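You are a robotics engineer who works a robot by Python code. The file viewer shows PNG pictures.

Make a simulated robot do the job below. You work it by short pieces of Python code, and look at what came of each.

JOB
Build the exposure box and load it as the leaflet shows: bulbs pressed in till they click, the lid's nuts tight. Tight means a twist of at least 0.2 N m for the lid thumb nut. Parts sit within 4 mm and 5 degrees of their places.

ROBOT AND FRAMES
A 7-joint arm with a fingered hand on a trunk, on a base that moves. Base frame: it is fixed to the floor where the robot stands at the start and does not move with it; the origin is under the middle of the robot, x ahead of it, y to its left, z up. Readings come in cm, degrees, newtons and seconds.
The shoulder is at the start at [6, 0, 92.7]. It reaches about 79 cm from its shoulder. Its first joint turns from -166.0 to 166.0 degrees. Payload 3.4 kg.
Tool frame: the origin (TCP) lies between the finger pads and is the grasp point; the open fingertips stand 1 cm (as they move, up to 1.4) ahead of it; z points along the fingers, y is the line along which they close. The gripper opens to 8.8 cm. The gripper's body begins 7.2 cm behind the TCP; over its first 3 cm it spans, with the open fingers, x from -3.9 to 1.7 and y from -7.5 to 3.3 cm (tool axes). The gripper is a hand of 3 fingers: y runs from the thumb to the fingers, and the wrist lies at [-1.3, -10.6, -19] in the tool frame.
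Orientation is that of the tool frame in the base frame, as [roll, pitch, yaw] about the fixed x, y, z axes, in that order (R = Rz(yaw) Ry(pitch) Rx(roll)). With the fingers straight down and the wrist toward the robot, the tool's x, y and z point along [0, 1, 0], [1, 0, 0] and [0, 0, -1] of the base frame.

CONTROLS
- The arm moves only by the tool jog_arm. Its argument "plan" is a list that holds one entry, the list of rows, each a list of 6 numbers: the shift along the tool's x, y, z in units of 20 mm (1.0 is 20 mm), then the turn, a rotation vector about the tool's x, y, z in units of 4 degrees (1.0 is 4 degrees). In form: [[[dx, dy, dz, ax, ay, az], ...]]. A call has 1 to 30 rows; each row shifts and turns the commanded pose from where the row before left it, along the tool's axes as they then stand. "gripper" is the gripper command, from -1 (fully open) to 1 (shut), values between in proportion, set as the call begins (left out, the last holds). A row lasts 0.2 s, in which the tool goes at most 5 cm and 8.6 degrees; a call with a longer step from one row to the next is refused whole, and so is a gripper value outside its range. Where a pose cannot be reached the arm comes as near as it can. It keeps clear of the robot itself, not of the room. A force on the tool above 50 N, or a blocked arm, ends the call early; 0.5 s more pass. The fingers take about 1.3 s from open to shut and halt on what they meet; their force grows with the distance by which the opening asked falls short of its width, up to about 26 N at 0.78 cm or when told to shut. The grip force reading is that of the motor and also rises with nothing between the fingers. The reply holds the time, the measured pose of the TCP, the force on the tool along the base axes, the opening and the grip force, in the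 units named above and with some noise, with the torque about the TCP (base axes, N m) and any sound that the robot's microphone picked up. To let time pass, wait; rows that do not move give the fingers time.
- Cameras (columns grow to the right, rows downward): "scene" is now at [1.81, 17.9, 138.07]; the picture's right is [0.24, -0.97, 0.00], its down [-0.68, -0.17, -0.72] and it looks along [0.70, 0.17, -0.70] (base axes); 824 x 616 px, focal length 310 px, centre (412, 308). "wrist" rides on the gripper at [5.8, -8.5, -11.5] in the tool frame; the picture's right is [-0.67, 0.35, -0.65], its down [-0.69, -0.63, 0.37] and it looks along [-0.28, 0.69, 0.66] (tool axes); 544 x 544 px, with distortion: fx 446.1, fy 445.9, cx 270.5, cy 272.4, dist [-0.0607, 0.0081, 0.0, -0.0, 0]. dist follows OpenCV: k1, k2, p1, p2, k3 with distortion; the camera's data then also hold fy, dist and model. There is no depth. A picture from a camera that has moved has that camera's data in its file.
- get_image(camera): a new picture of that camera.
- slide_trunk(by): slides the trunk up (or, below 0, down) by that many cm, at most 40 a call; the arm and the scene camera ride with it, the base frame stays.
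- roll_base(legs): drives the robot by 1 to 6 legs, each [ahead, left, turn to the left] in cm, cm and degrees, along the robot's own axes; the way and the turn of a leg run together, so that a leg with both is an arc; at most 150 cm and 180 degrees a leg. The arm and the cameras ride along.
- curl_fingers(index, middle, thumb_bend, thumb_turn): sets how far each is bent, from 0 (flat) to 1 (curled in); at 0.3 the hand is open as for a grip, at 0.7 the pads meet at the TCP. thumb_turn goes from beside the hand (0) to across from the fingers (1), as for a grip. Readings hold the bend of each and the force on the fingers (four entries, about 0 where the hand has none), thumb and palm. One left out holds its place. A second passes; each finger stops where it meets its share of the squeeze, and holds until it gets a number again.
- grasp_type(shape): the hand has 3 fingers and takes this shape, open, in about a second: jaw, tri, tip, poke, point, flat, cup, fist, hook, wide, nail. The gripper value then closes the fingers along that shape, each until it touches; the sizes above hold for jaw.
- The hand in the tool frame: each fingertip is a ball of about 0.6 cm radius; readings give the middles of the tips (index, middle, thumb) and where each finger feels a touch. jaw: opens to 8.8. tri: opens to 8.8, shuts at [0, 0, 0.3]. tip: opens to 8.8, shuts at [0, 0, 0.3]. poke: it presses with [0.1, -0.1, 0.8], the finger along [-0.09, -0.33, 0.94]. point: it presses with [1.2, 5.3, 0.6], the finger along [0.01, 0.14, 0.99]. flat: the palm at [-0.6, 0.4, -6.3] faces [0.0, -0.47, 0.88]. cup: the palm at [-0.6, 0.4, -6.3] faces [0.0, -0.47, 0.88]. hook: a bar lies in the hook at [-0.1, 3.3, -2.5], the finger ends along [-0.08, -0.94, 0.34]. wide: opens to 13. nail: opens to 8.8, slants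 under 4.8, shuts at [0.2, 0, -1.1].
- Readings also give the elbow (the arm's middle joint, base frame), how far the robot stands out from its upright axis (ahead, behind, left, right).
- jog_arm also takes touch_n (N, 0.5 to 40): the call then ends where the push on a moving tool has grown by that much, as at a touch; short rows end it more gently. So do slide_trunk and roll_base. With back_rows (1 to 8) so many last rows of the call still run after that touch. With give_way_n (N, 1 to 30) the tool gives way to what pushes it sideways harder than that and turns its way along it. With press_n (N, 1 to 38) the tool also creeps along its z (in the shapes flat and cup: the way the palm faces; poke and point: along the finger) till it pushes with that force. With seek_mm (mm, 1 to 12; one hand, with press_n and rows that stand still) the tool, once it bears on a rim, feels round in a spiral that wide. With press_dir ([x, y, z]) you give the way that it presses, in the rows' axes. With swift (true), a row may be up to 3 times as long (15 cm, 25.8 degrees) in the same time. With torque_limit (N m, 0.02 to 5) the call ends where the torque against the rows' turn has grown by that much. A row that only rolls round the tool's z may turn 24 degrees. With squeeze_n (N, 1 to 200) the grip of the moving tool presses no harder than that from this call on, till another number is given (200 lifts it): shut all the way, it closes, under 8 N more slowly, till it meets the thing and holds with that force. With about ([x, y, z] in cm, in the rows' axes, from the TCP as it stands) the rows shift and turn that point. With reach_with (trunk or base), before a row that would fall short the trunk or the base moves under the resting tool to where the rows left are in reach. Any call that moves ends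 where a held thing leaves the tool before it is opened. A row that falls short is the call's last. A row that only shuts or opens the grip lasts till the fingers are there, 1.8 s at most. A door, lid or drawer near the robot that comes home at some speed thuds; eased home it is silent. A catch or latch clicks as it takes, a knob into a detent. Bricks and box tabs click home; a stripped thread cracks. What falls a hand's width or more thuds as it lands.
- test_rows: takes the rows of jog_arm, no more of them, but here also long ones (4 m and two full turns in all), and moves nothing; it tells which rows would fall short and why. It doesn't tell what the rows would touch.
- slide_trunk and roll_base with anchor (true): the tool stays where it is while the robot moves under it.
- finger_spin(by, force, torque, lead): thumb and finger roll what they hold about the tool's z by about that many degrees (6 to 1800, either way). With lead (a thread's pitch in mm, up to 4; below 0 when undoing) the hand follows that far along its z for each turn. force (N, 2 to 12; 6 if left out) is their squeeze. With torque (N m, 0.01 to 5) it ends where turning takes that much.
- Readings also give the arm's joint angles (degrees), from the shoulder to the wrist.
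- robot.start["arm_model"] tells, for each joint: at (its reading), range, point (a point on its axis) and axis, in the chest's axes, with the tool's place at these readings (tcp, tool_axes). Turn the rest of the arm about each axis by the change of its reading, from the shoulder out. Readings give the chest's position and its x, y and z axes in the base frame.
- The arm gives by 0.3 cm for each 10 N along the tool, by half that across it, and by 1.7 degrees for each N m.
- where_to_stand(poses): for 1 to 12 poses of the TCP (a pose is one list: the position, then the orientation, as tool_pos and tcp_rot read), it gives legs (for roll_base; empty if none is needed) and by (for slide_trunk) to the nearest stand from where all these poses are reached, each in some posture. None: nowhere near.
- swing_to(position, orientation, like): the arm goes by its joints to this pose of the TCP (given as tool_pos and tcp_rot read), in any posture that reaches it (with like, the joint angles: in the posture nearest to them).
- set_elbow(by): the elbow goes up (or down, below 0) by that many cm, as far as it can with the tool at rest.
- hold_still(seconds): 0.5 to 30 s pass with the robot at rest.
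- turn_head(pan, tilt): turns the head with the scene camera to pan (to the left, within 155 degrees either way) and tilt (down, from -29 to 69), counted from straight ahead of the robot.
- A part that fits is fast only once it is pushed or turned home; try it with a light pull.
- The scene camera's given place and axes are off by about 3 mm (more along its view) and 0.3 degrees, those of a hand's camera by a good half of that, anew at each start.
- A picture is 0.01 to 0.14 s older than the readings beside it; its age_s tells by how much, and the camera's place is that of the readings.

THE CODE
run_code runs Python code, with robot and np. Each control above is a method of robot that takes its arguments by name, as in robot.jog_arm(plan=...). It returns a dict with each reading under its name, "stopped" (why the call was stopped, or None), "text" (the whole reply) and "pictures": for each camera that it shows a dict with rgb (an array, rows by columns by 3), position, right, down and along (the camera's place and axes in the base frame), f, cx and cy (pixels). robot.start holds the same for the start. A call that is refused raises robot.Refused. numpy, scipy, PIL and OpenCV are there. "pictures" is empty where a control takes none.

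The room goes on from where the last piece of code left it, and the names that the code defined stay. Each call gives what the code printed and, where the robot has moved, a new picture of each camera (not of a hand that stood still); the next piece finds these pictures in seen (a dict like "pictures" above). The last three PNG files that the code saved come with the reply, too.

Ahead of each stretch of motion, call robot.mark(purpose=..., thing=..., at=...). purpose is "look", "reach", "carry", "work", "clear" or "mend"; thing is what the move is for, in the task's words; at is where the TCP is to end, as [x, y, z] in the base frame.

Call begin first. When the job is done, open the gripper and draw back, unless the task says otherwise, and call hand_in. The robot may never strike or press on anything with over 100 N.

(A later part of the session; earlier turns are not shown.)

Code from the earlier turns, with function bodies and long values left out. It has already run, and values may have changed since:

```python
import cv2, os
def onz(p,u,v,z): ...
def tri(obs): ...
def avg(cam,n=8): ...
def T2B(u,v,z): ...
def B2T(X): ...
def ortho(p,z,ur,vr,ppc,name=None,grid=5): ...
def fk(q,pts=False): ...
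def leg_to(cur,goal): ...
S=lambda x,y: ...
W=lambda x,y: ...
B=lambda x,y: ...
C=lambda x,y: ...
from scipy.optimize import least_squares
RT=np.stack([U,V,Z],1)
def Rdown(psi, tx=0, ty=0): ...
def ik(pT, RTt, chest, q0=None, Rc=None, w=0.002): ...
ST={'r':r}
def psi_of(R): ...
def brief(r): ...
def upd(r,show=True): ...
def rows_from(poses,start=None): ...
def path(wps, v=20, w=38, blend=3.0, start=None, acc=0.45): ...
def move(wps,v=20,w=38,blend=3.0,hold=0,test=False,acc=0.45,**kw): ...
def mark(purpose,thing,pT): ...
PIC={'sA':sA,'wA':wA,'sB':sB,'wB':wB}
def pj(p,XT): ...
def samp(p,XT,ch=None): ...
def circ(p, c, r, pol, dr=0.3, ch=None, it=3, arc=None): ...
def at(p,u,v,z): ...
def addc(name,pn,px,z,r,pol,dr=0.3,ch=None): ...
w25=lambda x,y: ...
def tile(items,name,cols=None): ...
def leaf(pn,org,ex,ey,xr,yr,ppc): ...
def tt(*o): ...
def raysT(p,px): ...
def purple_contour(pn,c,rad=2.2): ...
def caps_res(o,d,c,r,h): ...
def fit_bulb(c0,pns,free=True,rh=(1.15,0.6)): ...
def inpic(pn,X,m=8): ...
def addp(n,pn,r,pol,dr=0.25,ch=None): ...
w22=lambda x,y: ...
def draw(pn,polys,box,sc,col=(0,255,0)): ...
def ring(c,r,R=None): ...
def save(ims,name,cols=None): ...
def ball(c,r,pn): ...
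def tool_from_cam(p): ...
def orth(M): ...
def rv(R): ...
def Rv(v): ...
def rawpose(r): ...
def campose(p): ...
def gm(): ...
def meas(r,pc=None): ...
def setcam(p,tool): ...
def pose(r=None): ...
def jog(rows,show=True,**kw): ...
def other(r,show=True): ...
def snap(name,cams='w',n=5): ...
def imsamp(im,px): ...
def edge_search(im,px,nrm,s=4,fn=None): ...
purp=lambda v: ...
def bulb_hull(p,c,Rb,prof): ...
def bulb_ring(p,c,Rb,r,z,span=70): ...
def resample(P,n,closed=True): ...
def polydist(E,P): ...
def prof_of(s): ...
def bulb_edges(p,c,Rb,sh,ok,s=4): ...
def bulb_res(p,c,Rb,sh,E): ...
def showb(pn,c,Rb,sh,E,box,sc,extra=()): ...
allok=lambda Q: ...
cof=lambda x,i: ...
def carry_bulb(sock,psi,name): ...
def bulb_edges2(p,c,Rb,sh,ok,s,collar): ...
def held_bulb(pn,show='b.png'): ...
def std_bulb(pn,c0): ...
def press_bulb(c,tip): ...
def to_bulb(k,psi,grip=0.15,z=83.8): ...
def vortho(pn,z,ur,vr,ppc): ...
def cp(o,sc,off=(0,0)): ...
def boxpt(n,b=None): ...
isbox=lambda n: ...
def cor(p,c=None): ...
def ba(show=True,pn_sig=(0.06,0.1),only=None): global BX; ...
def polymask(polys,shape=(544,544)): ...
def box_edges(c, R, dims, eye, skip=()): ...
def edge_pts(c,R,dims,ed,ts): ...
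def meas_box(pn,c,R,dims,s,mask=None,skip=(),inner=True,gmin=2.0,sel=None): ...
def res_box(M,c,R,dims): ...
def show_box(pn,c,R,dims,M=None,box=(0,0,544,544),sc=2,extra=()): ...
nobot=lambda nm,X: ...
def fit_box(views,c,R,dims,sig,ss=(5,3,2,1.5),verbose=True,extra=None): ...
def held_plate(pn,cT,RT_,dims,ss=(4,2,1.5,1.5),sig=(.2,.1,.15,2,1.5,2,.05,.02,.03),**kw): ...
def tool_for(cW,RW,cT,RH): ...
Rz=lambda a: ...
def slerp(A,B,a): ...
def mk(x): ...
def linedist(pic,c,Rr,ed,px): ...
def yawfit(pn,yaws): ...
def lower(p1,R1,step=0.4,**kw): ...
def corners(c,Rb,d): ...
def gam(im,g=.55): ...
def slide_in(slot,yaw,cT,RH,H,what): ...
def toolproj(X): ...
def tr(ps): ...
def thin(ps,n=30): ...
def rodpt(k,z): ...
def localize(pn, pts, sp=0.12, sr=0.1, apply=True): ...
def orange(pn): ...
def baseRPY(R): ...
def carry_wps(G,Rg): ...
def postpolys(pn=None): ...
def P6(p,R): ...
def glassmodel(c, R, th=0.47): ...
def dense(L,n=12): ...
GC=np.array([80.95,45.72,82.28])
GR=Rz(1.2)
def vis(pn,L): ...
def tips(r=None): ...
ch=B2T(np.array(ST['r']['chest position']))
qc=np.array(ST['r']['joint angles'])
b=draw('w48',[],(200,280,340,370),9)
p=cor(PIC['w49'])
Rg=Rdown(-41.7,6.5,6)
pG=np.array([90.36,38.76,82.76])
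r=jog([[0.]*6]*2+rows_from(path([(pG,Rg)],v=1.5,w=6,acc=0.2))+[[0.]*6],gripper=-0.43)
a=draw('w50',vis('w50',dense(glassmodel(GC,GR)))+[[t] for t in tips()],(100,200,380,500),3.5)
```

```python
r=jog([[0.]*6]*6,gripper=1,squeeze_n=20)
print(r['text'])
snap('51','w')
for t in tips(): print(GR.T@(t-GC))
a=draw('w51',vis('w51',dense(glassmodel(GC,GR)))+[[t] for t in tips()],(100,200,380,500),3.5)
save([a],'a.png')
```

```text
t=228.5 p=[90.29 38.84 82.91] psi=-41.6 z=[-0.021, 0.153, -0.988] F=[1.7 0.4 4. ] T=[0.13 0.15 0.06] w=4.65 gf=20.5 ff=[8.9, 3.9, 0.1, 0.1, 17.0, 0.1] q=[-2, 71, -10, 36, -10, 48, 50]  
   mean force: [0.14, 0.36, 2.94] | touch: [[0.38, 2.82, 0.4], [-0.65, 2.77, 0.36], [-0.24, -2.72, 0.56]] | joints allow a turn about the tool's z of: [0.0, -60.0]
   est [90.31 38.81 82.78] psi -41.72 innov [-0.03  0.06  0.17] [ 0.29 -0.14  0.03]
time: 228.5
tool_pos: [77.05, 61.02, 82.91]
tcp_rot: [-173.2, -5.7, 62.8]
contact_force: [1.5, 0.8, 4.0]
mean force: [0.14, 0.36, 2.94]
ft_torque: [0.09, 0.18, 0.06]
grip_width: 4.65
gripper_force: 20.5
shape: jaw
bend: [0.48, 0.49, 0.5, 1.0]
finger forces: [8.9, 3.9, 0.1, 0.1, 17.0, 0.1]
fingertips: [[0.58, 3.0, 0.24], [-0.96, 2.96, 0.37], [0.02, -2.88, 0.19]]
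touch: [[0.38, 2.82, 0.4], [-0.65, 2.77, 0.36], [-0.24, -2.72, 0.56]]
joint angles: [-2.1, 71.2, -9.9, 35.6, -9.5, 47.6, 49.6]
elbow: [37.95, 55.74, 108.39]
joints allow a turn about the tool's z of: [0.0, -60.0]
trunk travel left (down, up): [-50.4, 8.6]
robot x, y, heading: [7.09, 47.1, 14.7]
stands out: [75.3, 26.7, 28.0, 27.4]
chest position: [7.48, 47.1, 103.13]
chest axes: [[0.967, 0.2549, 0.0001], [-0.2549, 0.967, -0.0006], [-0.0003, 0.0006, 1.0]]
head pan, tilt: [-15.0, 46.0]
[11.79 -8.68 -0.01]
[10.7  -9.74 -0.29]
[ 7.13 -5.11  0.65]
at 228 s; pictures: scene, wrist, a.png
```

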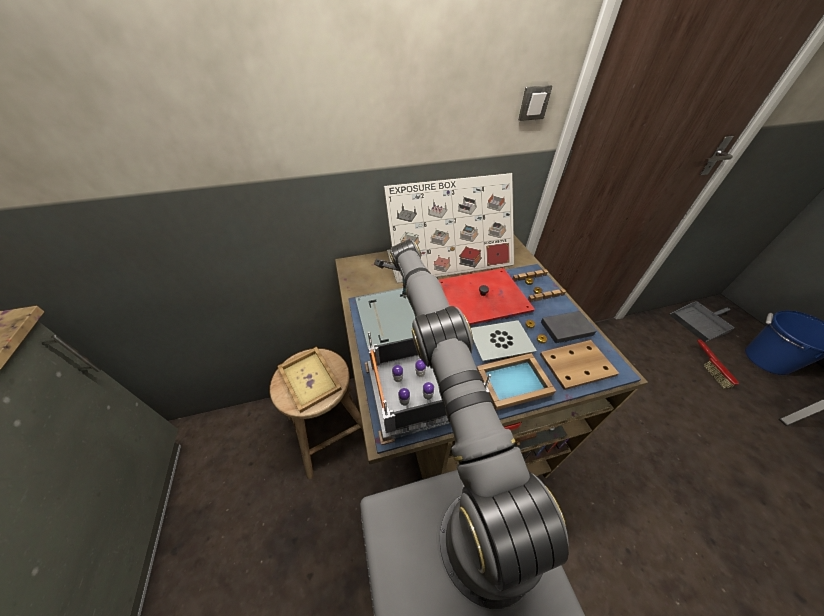

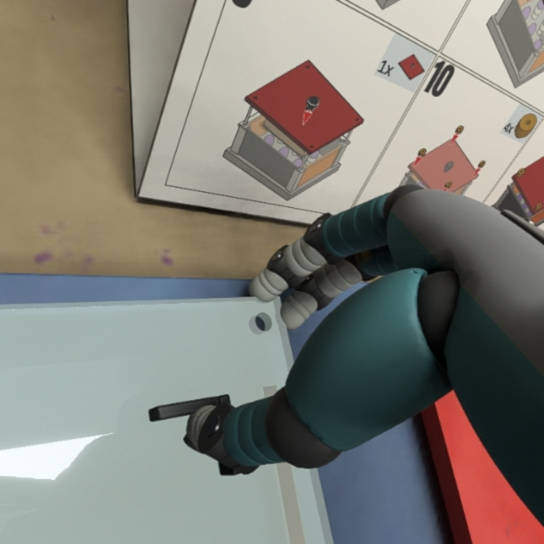

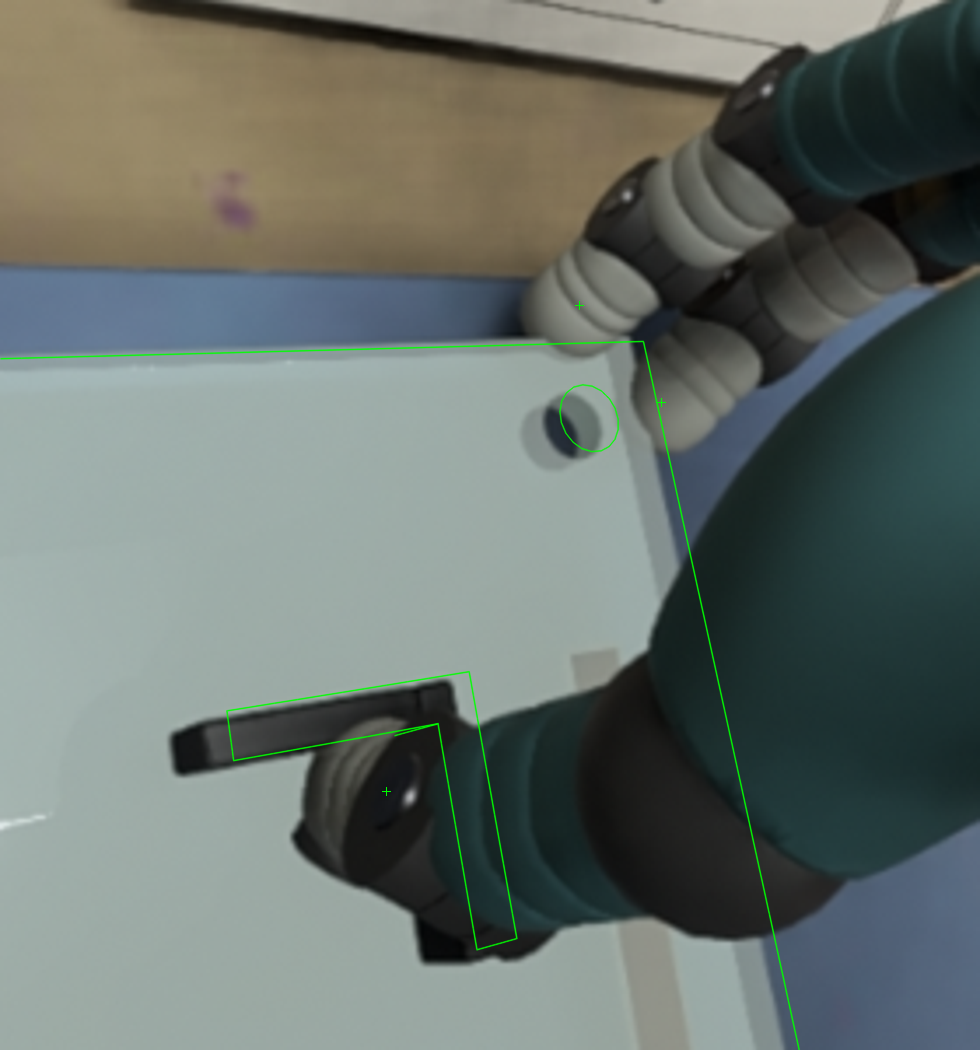

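```python
mark('carry','glass plate',(64.85,53.2,91))
p0,R0=pose()
r=move([(p0+[0,0,1.6],R0)],v=2,hold=2,acc=0.3)
print(r['text'])
snap('52','ws')
a=draw('w52',vis('w52',dense(glassmodel(GC,GR)))+[[t] for t in tips()],(0,200,380,544),2.8)
save([a],'a.png')
tile([('s46',(330,260,470,380),5),('s52',(330,260,470,380),5)],'b.png')
```

```text
t=231.1 p=[90.26 38.71 84.28] psi=-41.7 z=[-0.017, 0.156, -0.988] F=[-0.2  0.6 -3.7] T=[-0.22 -0.22  0.  ] w=4.05 gf=19.3 ff=[12.5, 8.1, 0.0, 0.1, 20.3, 0.0] q=[-2, 69, -10, 36, -9, 49, 49]  
   mean force: [-0.07, 0.19, -2.74] | touch: [[0.53, 2.67, 0.37], [-0.8, 2.57, 0.23], [0.02, -2.5, 0.23]] | joints allow a turn about the tool's z of: [10.0, -60.0]
   est [90.3  38.8  84.35] psi -41.71 innov [-0.06 -0.05 -0.16] [ 0.23  0.07 -0.01]
time: 231.1
tool_pos: [77.06, 60.89, 84.28]
tcp_rot: [-173.2, -6.0, 62.7]
contact_force: [-0.3, 0.5, -3.7]
mean force: [-0.07, 0.19, -2.74]
ft_torque: [-0.15, -0.27, 0.0]
grip_width: 4.05
gripper_force: 19.3
shape: jaw
bend: [0.49, 0.49, 0.55, 1.0]
finger forces: [12.5, 8.1, 0.0, 0.1, 20.3, 0.0]
fingertips: [[0.7, 2.86, 0.28], [-0.93, 2.84, 0.25], [-0.02, -2.8, 0.29]]
touch: [[0.53, 2.67, 0.37], [-0.8, 2.57, 0.23], [0.02, -2.5, 0.23]]
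joint angles: [-2.1, 69.4, -9.8, 36.3, -9.3, 48.7, 49.0]
elbow: [37.92, 55.21, 109.49]
joints allow a turn about the tool's z of: [10.0, -60.0]
trunk travel left (down, up): [-50.4, 8.6]
robot x, y, heading: [7.09, 47.1, 14.7]
stands out: [75.3, 26.7, 28.0, 27.4]
chest position: [7.53, 47.1, 103.12]
chest axes: [[0.967, 0.2549, -0.0004], [-0.2549, 0.967, -0.0006], [0.0003, 0.0007, 1.0]]
head pan, tilt: [-15.0, 46.0]
at 231 s; pictures: scene, wrist, a.png, b.png
```

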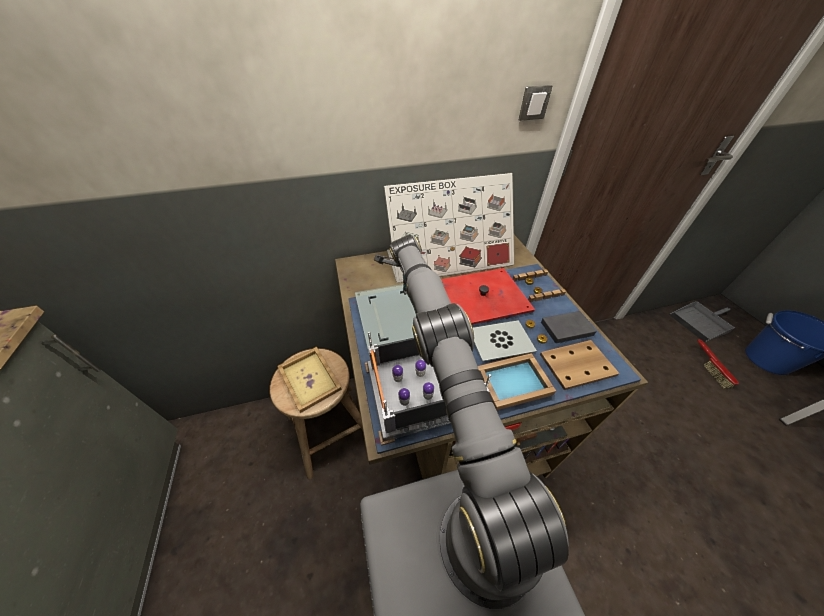

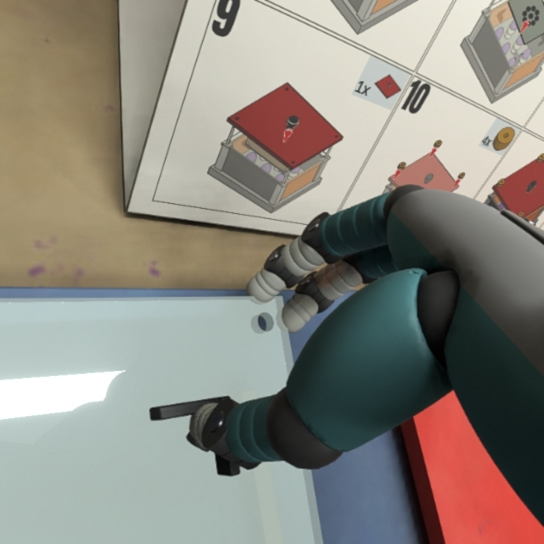

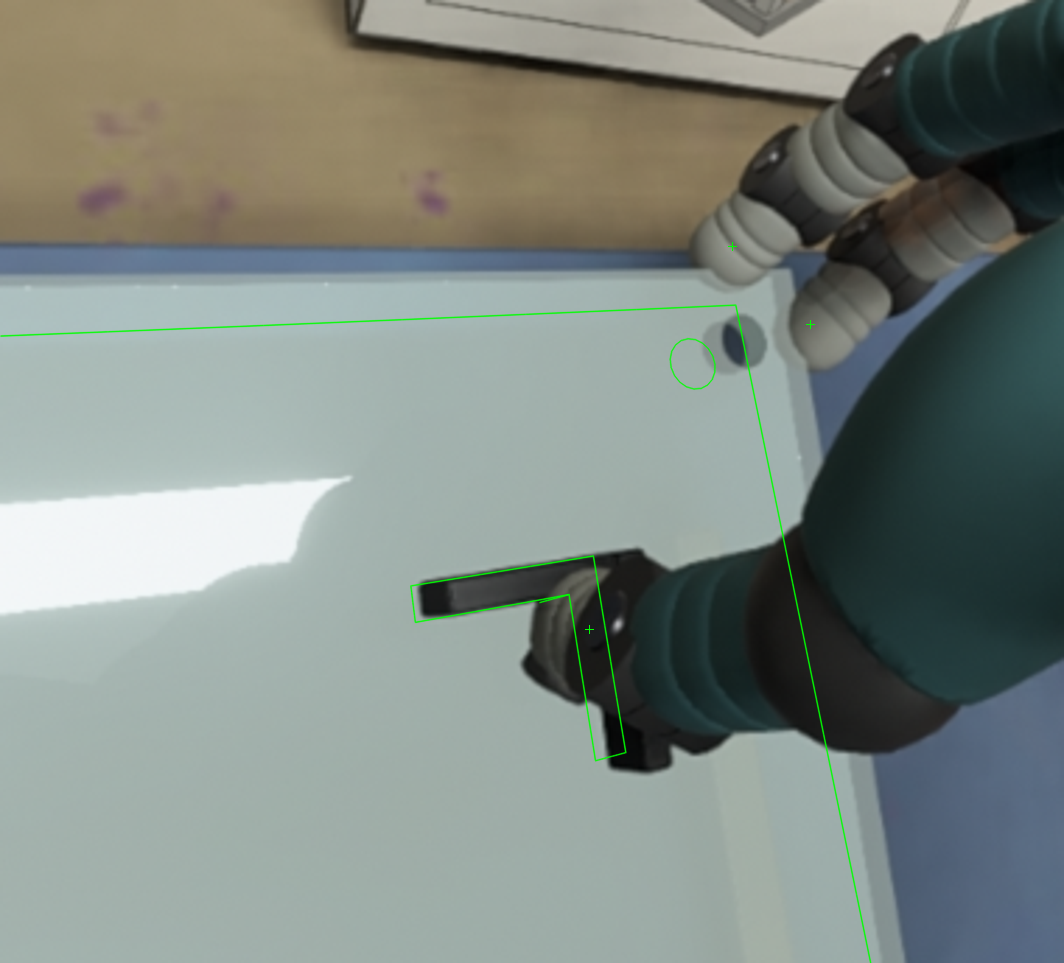

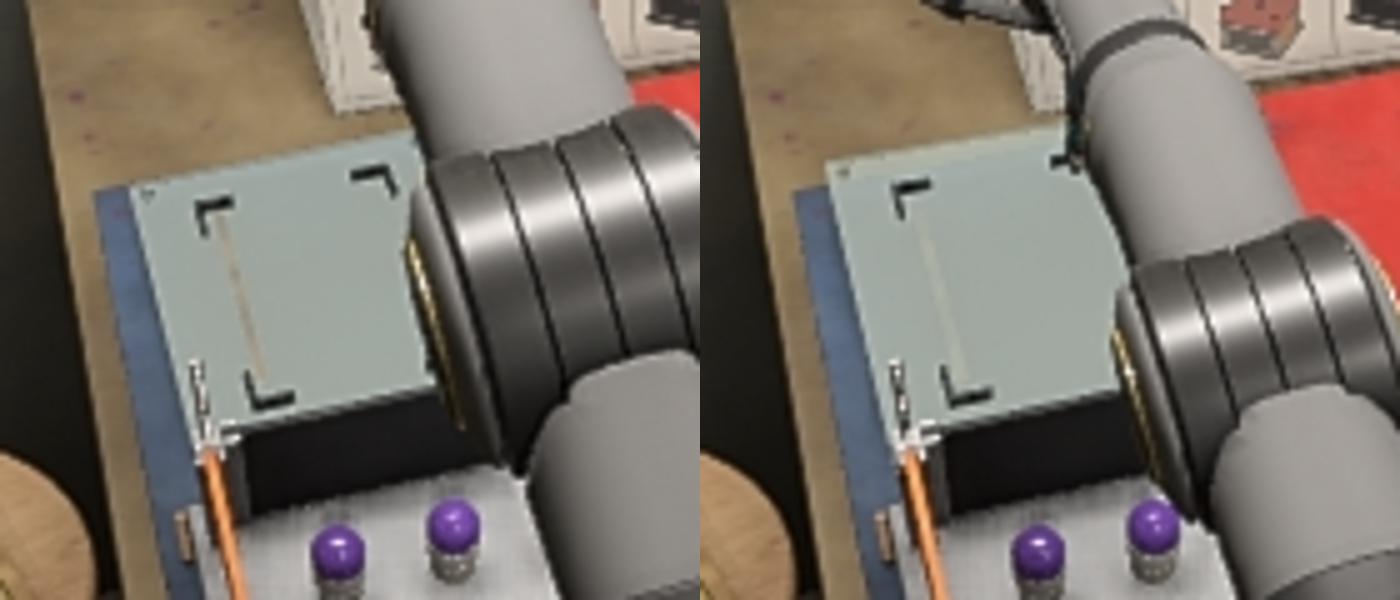

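```python
from scipy.ndimage import map_coordinates,gaussian_filter1d
from scipy.spatial import ConvexHull
GD=np.array([11.5,9.5,0.5,7.62,5.62,0.4,2.35,0.9,10.5,8.5,0.375]) # half L, half W, th, guide inner a,b, thick, leg, height, hole a,b,r
def gboxes(D):
    B=[((-D[0],-D[1],-D[2]),(D[0],D[1],0))]
    for a in(1,-1):
        for b in(1,-1):
            xo,yo=D[3]+D[5],D[4]+D[5]
            for lo,hi in [((xo-D[6],D[4],0),(xo,yo,D[7])),((D[3],yo-D[6],0),(xo,yo,D[7]))]:
                A=np.array([lo,hi])*[a,b,1];B.append((A.min(0),A.max(0)))
    return [np.array([[ (lo,hi)[(i>>k)&1][k] for k in range(3)] for i in range(8)],float) for lo,hi in B]
def cam_ok(p,X,lim=1.3):
    d=X@RT.T-p['position'];z=d@p['along'];L=0.8 if 'dist' in p else 1.4
    return (z>2)&(np.abs(d@p['right'])<L*z)&(np.abs(d@p['down'])<L*z)
def inhull(px,H,m=0.):
    return np.all(px@H.equations[:,:2].T+H.equations[:,2]<-m,1)
def gsamples(p,c,R,D,boxes=gboxes,holes=True):
    # silhouette samples: (box index, vertex i, vertex j, s)
    C=B2T(p['position']);Cl=R.T@(C-c);Bs=boxes(D);out=[]
    def ray_hits(Xl,V):
        lo,hi=V.min(0)+1e-3,V.max(0)-1e-3;d=Xl-Cl
        with np.errstate(all='ignore'): t0=(lo-Cl)/d;t1=(hi-Cl)/d
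        return np.minimum(t0,t1).max(1)<np.maximum(t0,t1).min(1)
    for bi,V in enumerate(Bs):
        lo,hi=V.min(0),V.max(0)
        for k in range(3):
            a,b=[x for x in range(3) if x!=k]
            for ia in(0,1):
                for ib in(0,1):
                    fa=(Cl[a]>hi[a]) if ia else (Cl[a]<lo[a]);fb=(Cl[b]>hi[b]) if ib else (Cl[b]<lo[b])
                    if fa==fb: continue
                    i=(ia<<a)|(ib<<b);j=i|(1<<k);L=hi[k]-lo[k];dist=np.linalg.norm((V[i]+V[j])/2-Cl)
                    n=int(np.clip(L/dist*p['f']/(3 if 'dist' in p else 1.5),1,120));s=(np.arange(n)+.5)/n
                    if L/dist*p['f']<2.5: continue
                    Xl=V[i]+s[:,None]*(V[j]-V[i]);ok=cam_ok(p,c+Xl@R.T)
                    for bj,V2 in enumerate(Bs):
                        if bj!=bi and bj>0: ok&=~ray_hits(Xl,V2)
                    out+=[(bi,i,j,x) for x in s[ok]]
    if holes and 'dist' in p:
        for h in range(4):
            for t in np.linspace(0,1,24,endpoint=False): out.append((-1,h,0,t))
    return np.array(out)
def gpts(S,c,R,D,boxes=gboxes):
    Bs=np.array(boxes(D));bi,i,j=S[:,:3].astype(int).T;s=S[:,3:]
    A,B=Bs[np.maximum(bi,0),i],Bs[np.maximum(bi,0),j];X=A+s*(B-A);T=(B-A)/np.linalg.norm(B-A,axis=1,keepdims=True).clip(1e-9);Cn=Bs[np.maximum(bi,0)].mean(1)
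    Cn=Cn+T*((X-Cn)*T).sum(1,keepdims=True)
    h=bi<0
    if h.any():
        hc=np.array([[1,1,0],[1,-1,0],[-1,1,0],[-1,-1,0]])[i[h]]*[D[8],D[9],0];t=s[h,0]*2*np.pi
        X[h]=hc+D[10]*np.c_[np.cos(t),np.sin(t),0*t];T[h]=np.c_[-np.sin(t),np.cos(t),0*t];Cn[h]=hc
    return c+X@R.T,T@R.T,c+Cn@R.T
def gmeas(pn,c,R,D,rng,mask=None,boxes=gboxes,holes=True,thr=2.5):
    p=cor(PIC[pn]);S=gsamples(p,c,R,D,boxes,holes);X,T,Cn=gpts(S,c,R,D,boxes);ok=cam_ok(p,X);S,X,T,Cn=S[ok],X[ok],T[ok],Cn[ok]
    a=pj(p,X);t=pj(p,X+0.02*T)-a;t/=np.linalg.norm(t,axis=1,keepdims=True);n=np.c_[-t[:,1],t[:,0]];n*=np.sign(((a-pj(p,X+0.02*(Cn-X)))*n).sum(1))[:,None]
    H,W=p['rgb'].shape[:2];ok=(a[:,0]>3)&(a[:,0]<W-4)&(a[:,1]>3)&(a[:,1]<H-4)
    if mask is not None: ok&=~mask[a[:,1].clip(0,H-1).astype(int),a[:,0].clip(0,W-1).astype(int)].astype(bool)
    S,a,n=S[ok],a[ok],n[ok];ds=np.arange(-rng-1.5,rng+1.51,0.25);Q=a[:,None]+ds[None,:,None]*n[:,None]
    I=np.stack([map_coordinates(p['rgb'][...,k].astype(float),[Q[...,1],Q[...,0]],order=1,mode='nearest') for k in range(3)],-1)
    G=gaussian_filter1d(I,2,axis=1,order=1,mode='nearest')*4
    g=np.where((S[:,0]==0)[:,None],np.linalg.norm(G,axis=2)/1.73,G.mean(2));g=g*np.exp(-.5*(ds/(rng*1.0))**2);g[:,np.abs(ds)>rng]=0
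    k=g.argmax(1).clip(1,len(ds)-2);ii=np.arange(len(k));y0,y1,y2=g[ii,k-1],g[ii,k],g[ii,k+1];d=ds[k]+0.25*np.clip(0.5*(y0-y2)/(y0-2*y1+y2-1e-9),-1,1)
    ok=(y1>thr)&(np.abs(d)<rng-0.2)
    return dict(p=p,S=S[ok],n=n[ok],e=(a+d[:,None]*n)[ok],pn=pn)
def gres(M,c,R,D,boxes=gboxes): return ((pj(M['p'],gpts(M['S'],c,R,D,boxes)[0])-M['e'])*M['n']).sum(1)
def gfit(views,c,R,D,sig,sD=None,ss=(6,4,2.5,1.5),boxes=gboxes,holes=True,extra=None,piv=(0,0,0),verbose=True):
    c0=np.array(c,float);R0=R.copy();D0=np.array(D,float);sg=np.r_[sig,np.zeros(0) if sD is None else sD];x=np.zeros(len(sg));piv=np.array(piv,float)
    def mk(x):
        Rn=R0@Rv(x[3:6]);return c0+R0@(x[:3]+piv)-Rn@piv,Rn,(D0 if sD is None else D0+x[6:])
    rob=lambda e:np.sign(e)*1.2*np.sqrt(np.log1p((e/1.2)**2))
    for s in ss:
        Ms=[gmeas(pn,*mk(x),s if pn[0]=='w' else max(s*.6,1.2),m,boxes,holes) for pn,m in views]
        f=lambda z:np.r_[np.concatenate([rob(gres(M,*mk(z*sg),boxes)/(max(0.5,s/3)*(1 if M['pn'][0]=='w' else .6))) for M in Ms])/3,z,extra(*mk(z*sg)) if extra else []]
        so=least_squares(f,x/sg);x=so.x*sg
    c,R,D=mk(x);sd=np.sqrt(np.diag(np.linalg.inv(so.jac.T@so.jac)))*sg
    if verbose: print('c',c,'rot',rv(R),'res',[(M['pn'],len(M['e']),round(float(np.median(abs(gres(M,c,R,D,boxes)))),2)) for M in Ms],'sd',sd[:6],'' if sD is None else D)
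    return c,R,D,Ms
def gshow(M,c,R,D,box,sc,boxes=gboxes,extra=[]):
    im=draw(M['pn'],extra,box,sc,(255,255,0));a=(pj(M['p'],gpts(M['S'],c,R,D,boxes)[0])+.5-box[:2])*sc-.5;r=gres(M,c,R,D,boxes)
    for x,e in zip(a,r): cv2.circle(im,tuple(x.round().astype(int).tolist()),1,(0,255,0) if abs(e)<0.7 else (255,0,0),-1)
    return im
def pmask(shape,polys):
    m=np.zeros(shape[:2],np.uint8)
    for P in polys: cv2.fillPoly(m,[np.array(P,np.int32)],1)
    return m
mW=pmask((544,544),[[(172,400+30),(190,392),(232,390),(280,385),(300,335),(276,332),(276,300),(246,304),(246,270),(400,170),(544,190),(544,544),(480,544),(440,400),(330,476),(250,500),(165,490)]])
mW46=pmask((544,544),[[(190,385),(280,380),(235,300),(400,170),(544,190),(544,544),(480,544),(440,400),(330,476),(190,460)],[(0,465),(175,435),(178,480),(0,520)]])
mS46=pmask((616,824),[[(408,200),(500,200),(500,400),(410,400),(409,320)],[(362,329),(374,329),(380,352),(362,352)]])
c1,R1,D1,Ms=gfit([('w46',mW46),('w47',mW),('w48',mW),('s46',mS46)],GC,GR,GD,[.2,.2,.05,.1,.1,.5],[.1,.1,.05,.1,.1,.05,.1,.1,.01,.01,.03],ss=(3,2,1.5))
save([gshow(Ms[0],c1,R1,D1,(0,300,260,544),3),gshow(Ms[2],c1,R1,D1,(80,290,340,534),3),gshow(Ms[3],c1,R1,D1,(345,275,425,355),9)],'a.png',2)
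```

```text
c [80.98 45.76 82.26] rot [-0.    0.01  1.32] res [('w46', 186, 0.13), ('w47', 38, 1.04), ('w48', 124, 0.15), ('s46', 134, 0.15)] sd [0.02 0.02 0.03 0.09 0.09 0.1 ] [11.49  9.49  0.5   7.67  5.66  0.37  2.34  0.85 10.5   8.5   0.37]
at 231 s; pictures: a.png
```

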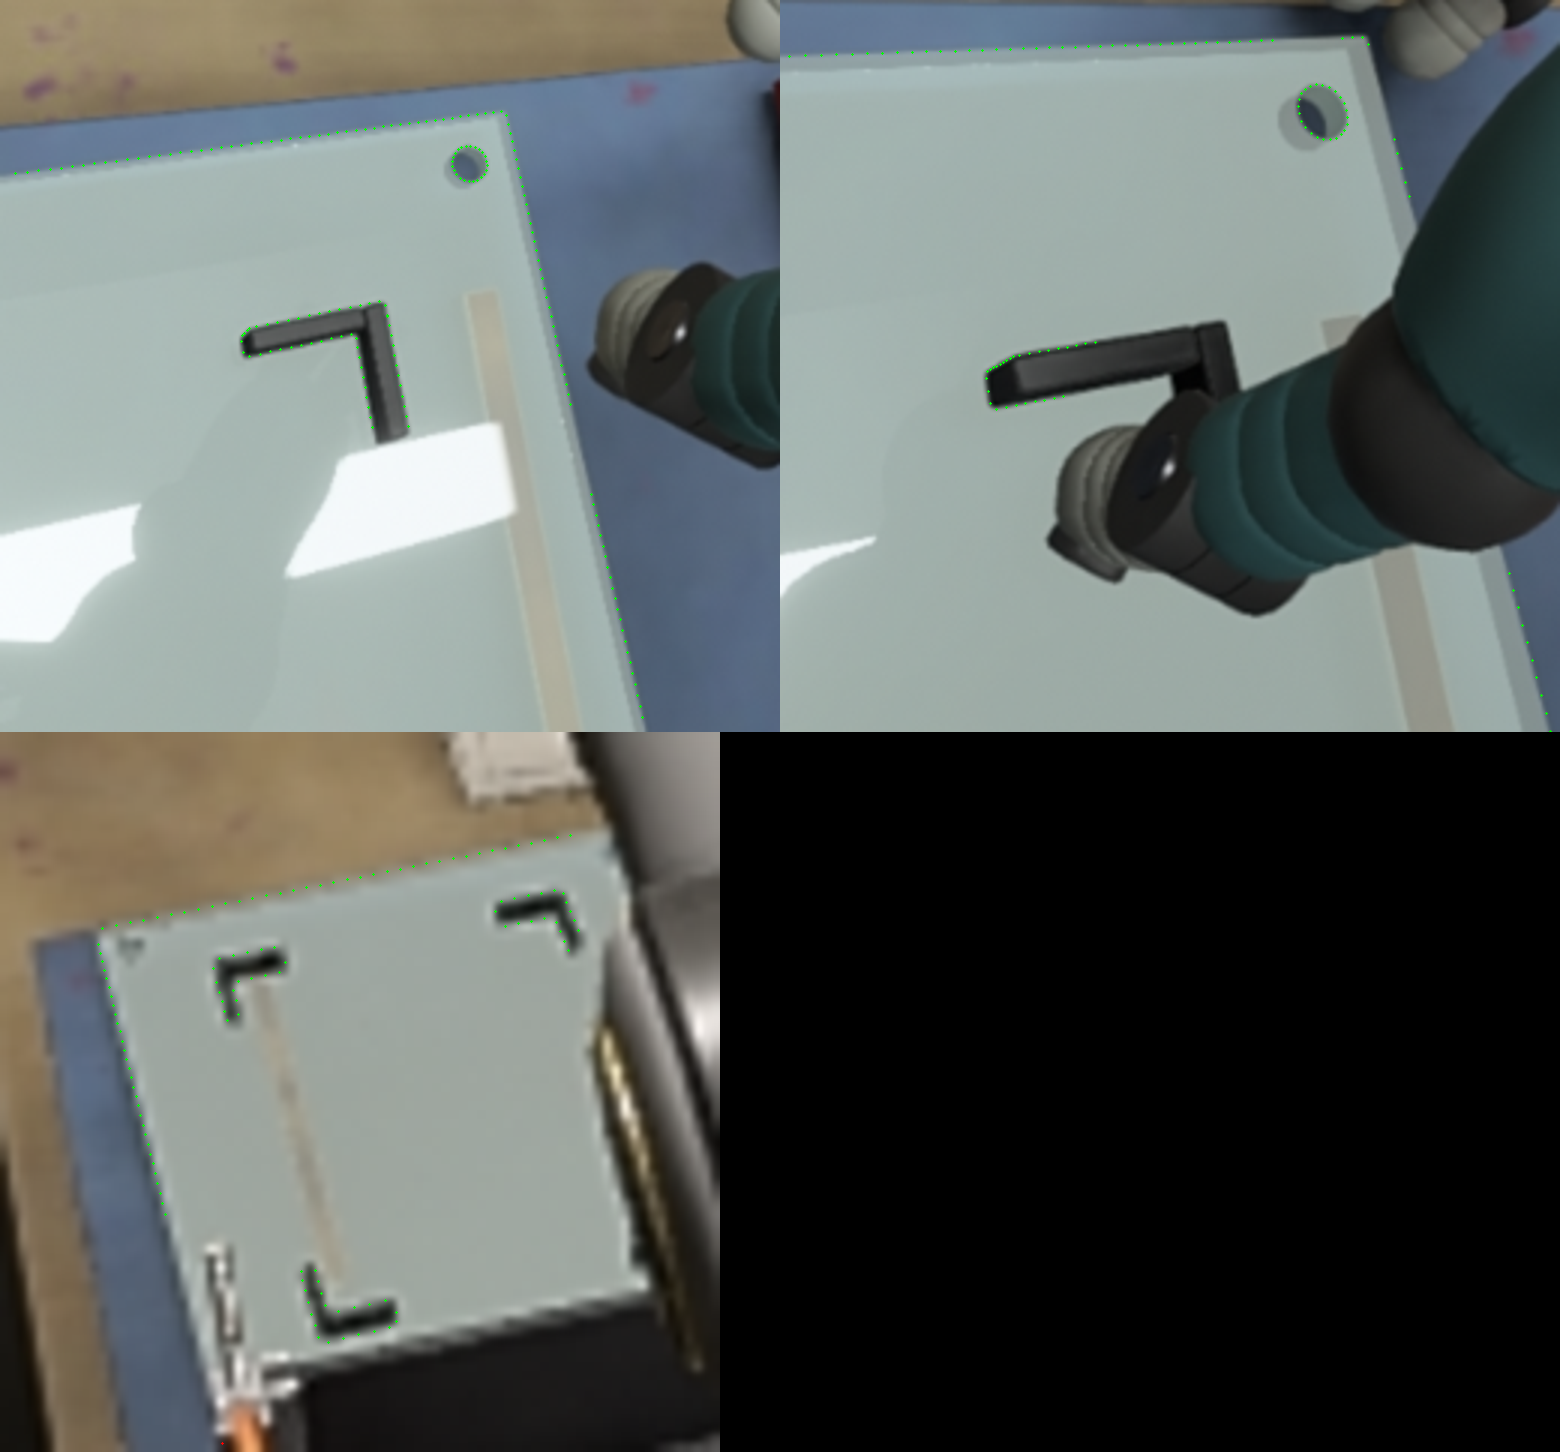

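```python
GD=np.array([11.5,9.5,0.5,7.66,5.66,0.38,2.35,0.85,10.5,8.5,0.37])
snap('53','ws',3)
mG=pmask((544,544),[[(182,440),(190,400),(232,392),(280,385),(300,335),(280,334),(280,300),(244,304),(244,270),(400,170),(544,190),(544,544),(480,544),(440,400),(330,472),(240,466),(200,458)],[(0,372),(130,365),(130,405),(0,425)]])
mS52=pmask((616,824),[[(401,200),(500,200),(500,400),(412,400),(413,320),(400,298)],[(362,329),(374,329),(380,342),(420,335),(420,360),(362,360)]])
PIV=(9.3,-7.3,0)
Rn=R1@Rv(np.array([1,-4,0.]));cn=c1+R1@np.array(PIV)+[-.2,.15,1.55]-Rn@np.array(PIV)
def relp(c,R,pn): p,Rt=PIC[pn]['tool'];return Rt.T@(c-p),Rt.T@R
def gcorn(c,R): return np.array([c+R@np.array([a*10.5,b*8.5,0]) for a,b in[(1,-1),(1,1),(-1,1),(-1,-1)]])
for k in('52','53'):
    c,R,D,Ms=gfit([('w'+k,mG),('s'+k,mS52)],cn,Rn,GD,[.3,.3,.3,3,3,1.5],piv=PIV,ss=(5,3,2,1.5));print(gcorn(c,R))
save([gshow(Ms[0],c,R,D,(0,280,340,544),3),gshow(Ms[1],c,R,D,(345,275,425,355),9)],'a.png',2)
print(robot.get_image(camera='wrist')['text'])
```

```text
c [80.94 45.86 83.13] rot [ 1.12 -4.35  0.86] res [('w52', 139, 0.1), ('s52', 101, 0.13)] sd [0.01 0.02 0.03 0.29 0.25 0.13] 
[[91.54 37.51 83.77]
 [91.28 54.51 84.09]
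 [70.34 54.21 82.5 ]
 [70.61 37.21 82.18]]
c [80.94 45.86 83.13] rot [ 1.11 -4.35  0.86] res [('w53', 139, 0.1), ('s53', 101, 0.13)] sd [0.01 0.02 0.03 0.29 0.25 0.13] 
[[91.54 37.51 83.77]
 [91.28 54.51 84.09]
 [70.34 54.21 82.5 ]
 [70.61 37.21 82.18]]
taken
at 231 s; pictures: a.png
```

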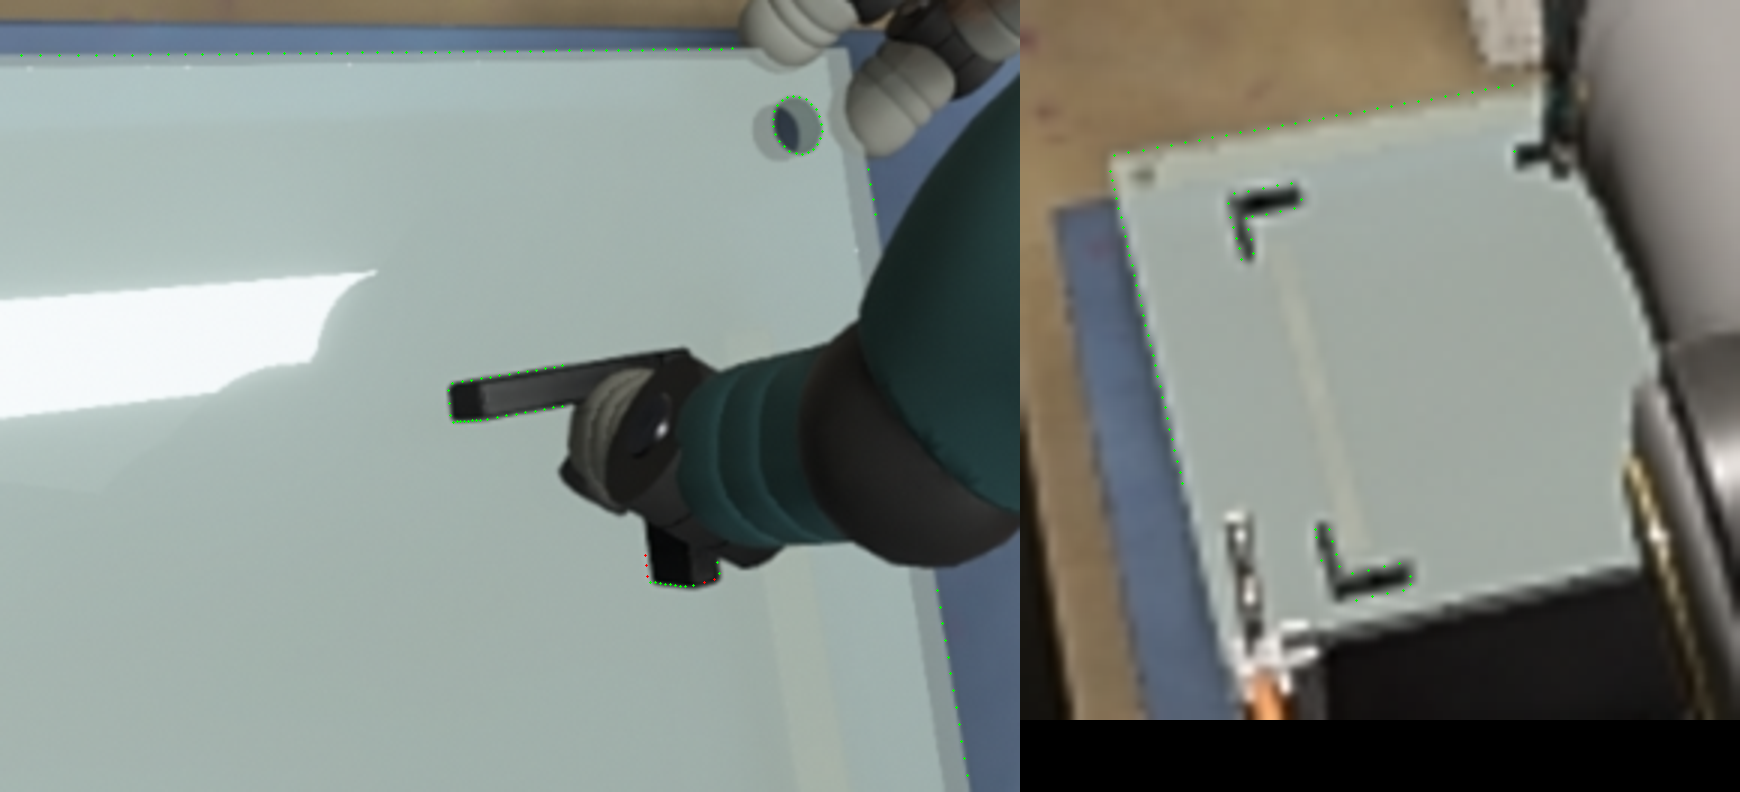

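```python
cT,RH=relp(c,R,'w53');print(cT,rv(RH))
p0,R0=pose()
R2=Rz(0.9)@RH.T
p2=p0+[0,0,2.5]
print(tr([(p2,R2)]),psi_of(R2),R2[:,2])
r=move([(p2,R2)],v=3,w=6,hold=3,acc=0.3)
snap('54','ws',3)
def gnow(k,mS,cT,RH,sig=(.2,.2,.2,3,3,1.5),ss=(5,3,2,1.5),mW=None):
    p,Rt=PIC['w'+k]['tool'];c,R,D,Ms=gfit([('w'+k,mG if mW is None else mW)]+([('s'+k,mS)] if mS is not None else []),p+Rt@cT,Rt@RH,GD,sig,piv=PIV,ss=ss)
    c2,R2=relp(c,R,'w'+k);print('holes\n',gcorn(c,R),'\nin hand: piv',c2+R2@np.array(PIV),'drot',rv(RH.T@R2));return c,R,c2,R2,Ms
mS54=pmask((616,824),[[(396,200),(500,200),(500,400),(408,400),(408,320),(396,298)],[(362,329),(374,329),(380,342),(420,335),(420,360),(362,360)]])
c,R,cT2,RH2,Ms=gnow('54',mS54,cT,RH)
save([gshow(Ms[0],c,R,D,(0,280,340,544),3),gshow(Ms[1],c,R,D,(345,265,425,355),9)],'a.png',2)
```

```text
[ -1.21 -11.47   2.43] [156.84  67.78  -2.48]
would fall short: row 1 (row 1: the arm is stretched; short by 0.6 cm and 1.0 degrees; no clear posture reaches the last pose from here; it does with the base 10.0 cm ahead and 0.0 to the left; it does with the tool turned by [4.0, -14.0, -2.0] degrees about the base axes; with reach_with the robot looks for a place from which the rows are in reach) -42.1868482006844 [-0.09  0.13 -0.99]
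t=232.9 p=[90.19 38.91 86.3 ] psi=-42.1 z=[-0.075, 0.137, -0.988] F=[-0.2  0.6 -3.3] T=[-0.17 -0.24  0.01] w=4.01 gf=19.9 ff=[15.8, 10.9, 0.0, 0.1, 22.6, 0.1] q=[1, 80, -1, 13, -17, 64, 47]  
   touch: [[0.4, 2.59, 0.29], [-0.72, 2.74, 0.33], [-0.02, -2.61, 0.25]] | out of reach, approached as far as the arm can: row 5 (row 5: the arm is stretched; short by 0.3 cm and 1.0 degrees) | joints allow a turn about the tool's z of: [0.0, 0.0]
   est [90.21 38.87 86.35] psi -42.08 innov [-0.09  0.07 -0.5 ] [-0.6   0.82 -0.13]
c [80.78 46.02 85.51] rot [ 1.16 -2.13  0.6 ] res [('w54', 144, 0.13), ('s54', 104, 0.13)] sd [0.01 0.02 0.03 0.27 0.24 0.12] 
holes
 [[91.36 37.63 85.73]
 [91.18 54.63 86.07]
 [70.19 54.42 85.29]
 [70.38 37.42 84.95]] 
in hand: piv [-0.11  0.09  0.63] drot [ 0.94 -1.13 -0.29]
at 233 s; pictures: scene, wrist, a.png
```

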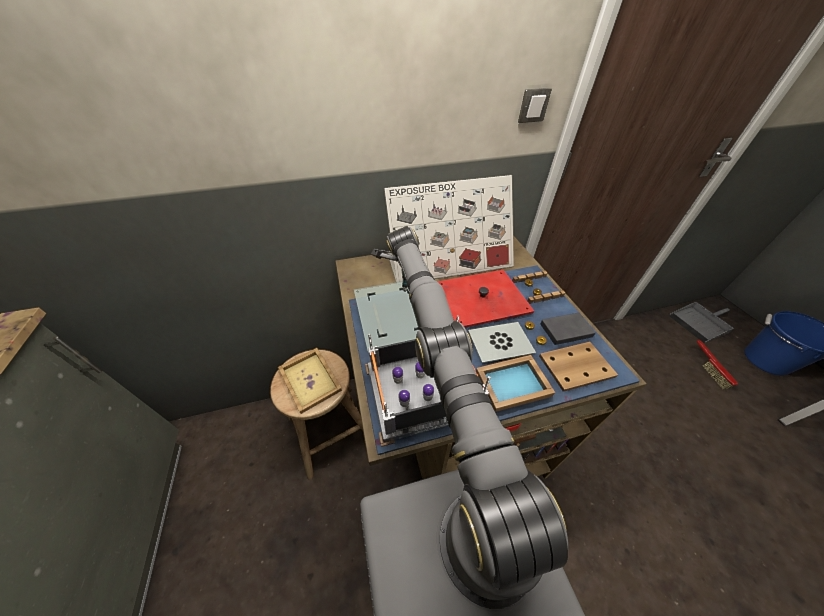

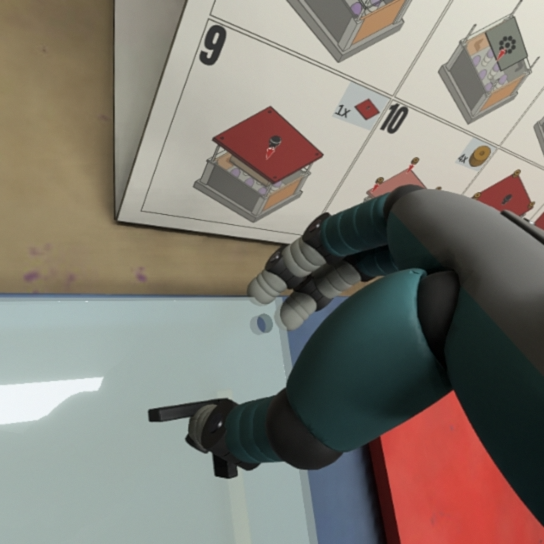

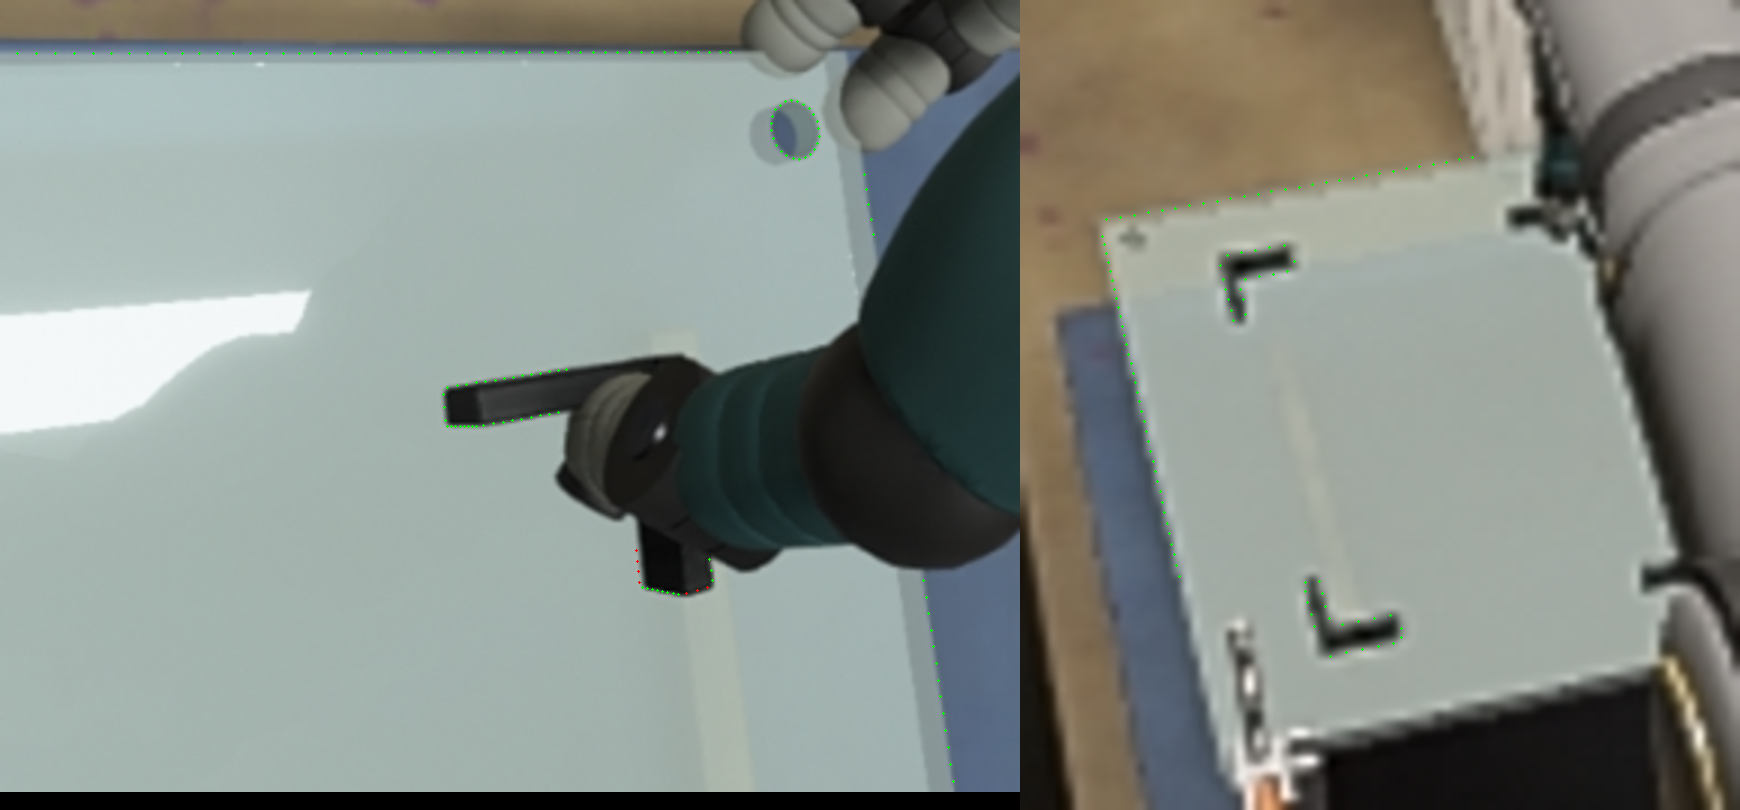

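```python
print(ST['r']['trunk travel left (down, up)'])
up=min(ST['r']['trunk travel left (down, up)'][1]-0.4,9.0)
r=other(robot.slide_trunk(by=up))
snap('55','ws',3)
c,R,cT3,RH3,Ms=gnow('55',mS54,cT2,RH2)
save([gshow(Ms[0],c,R,D,(0,280,340,544),3),gshow(Ms[1],c,R,D,(345,265,425,355),9)],'a.png',2)
```

```text
[-51.1, 7.9]
t=234.2 p=[90.36 38.96 93.72] psi=-42.1 z=[-0.069, 0.136, -0.988] F=[ 0.1  0.1 -2.5] T=[-0.19 -0.25 -0.01] w=4.08 gf=20.0 ff=[16.2, 11.6, 0.0, 0.0, 22.3, 0.0] q=[1, 82, 0, 11, -19, 64, 47]  
   touch: [[0.44, 2.6, 0.26], [-0.63, 2.71, 0.32], [0.1, -2.61, 0.15]]
c [81.23 46.43 92.87] rot [ 1.86 -3.   -1.46] res [('w55', 151, 0.1), ('s55', 102, 0.15)] sd [0.01 0.02 0.02 0.29 0.25 0.12] 
holes
 [[91.5  37.66 93.13]
 [91.92 54.65 93.69]
 [70.96 55.2  92.6 ]
 [70.54 38.22 92.04]] 
in hand: piv [-0.05  0.07  0.64] drot [ 0.68 -0.65 -2.12]
at 234 s; pictures: scene, wrist, a.png
```

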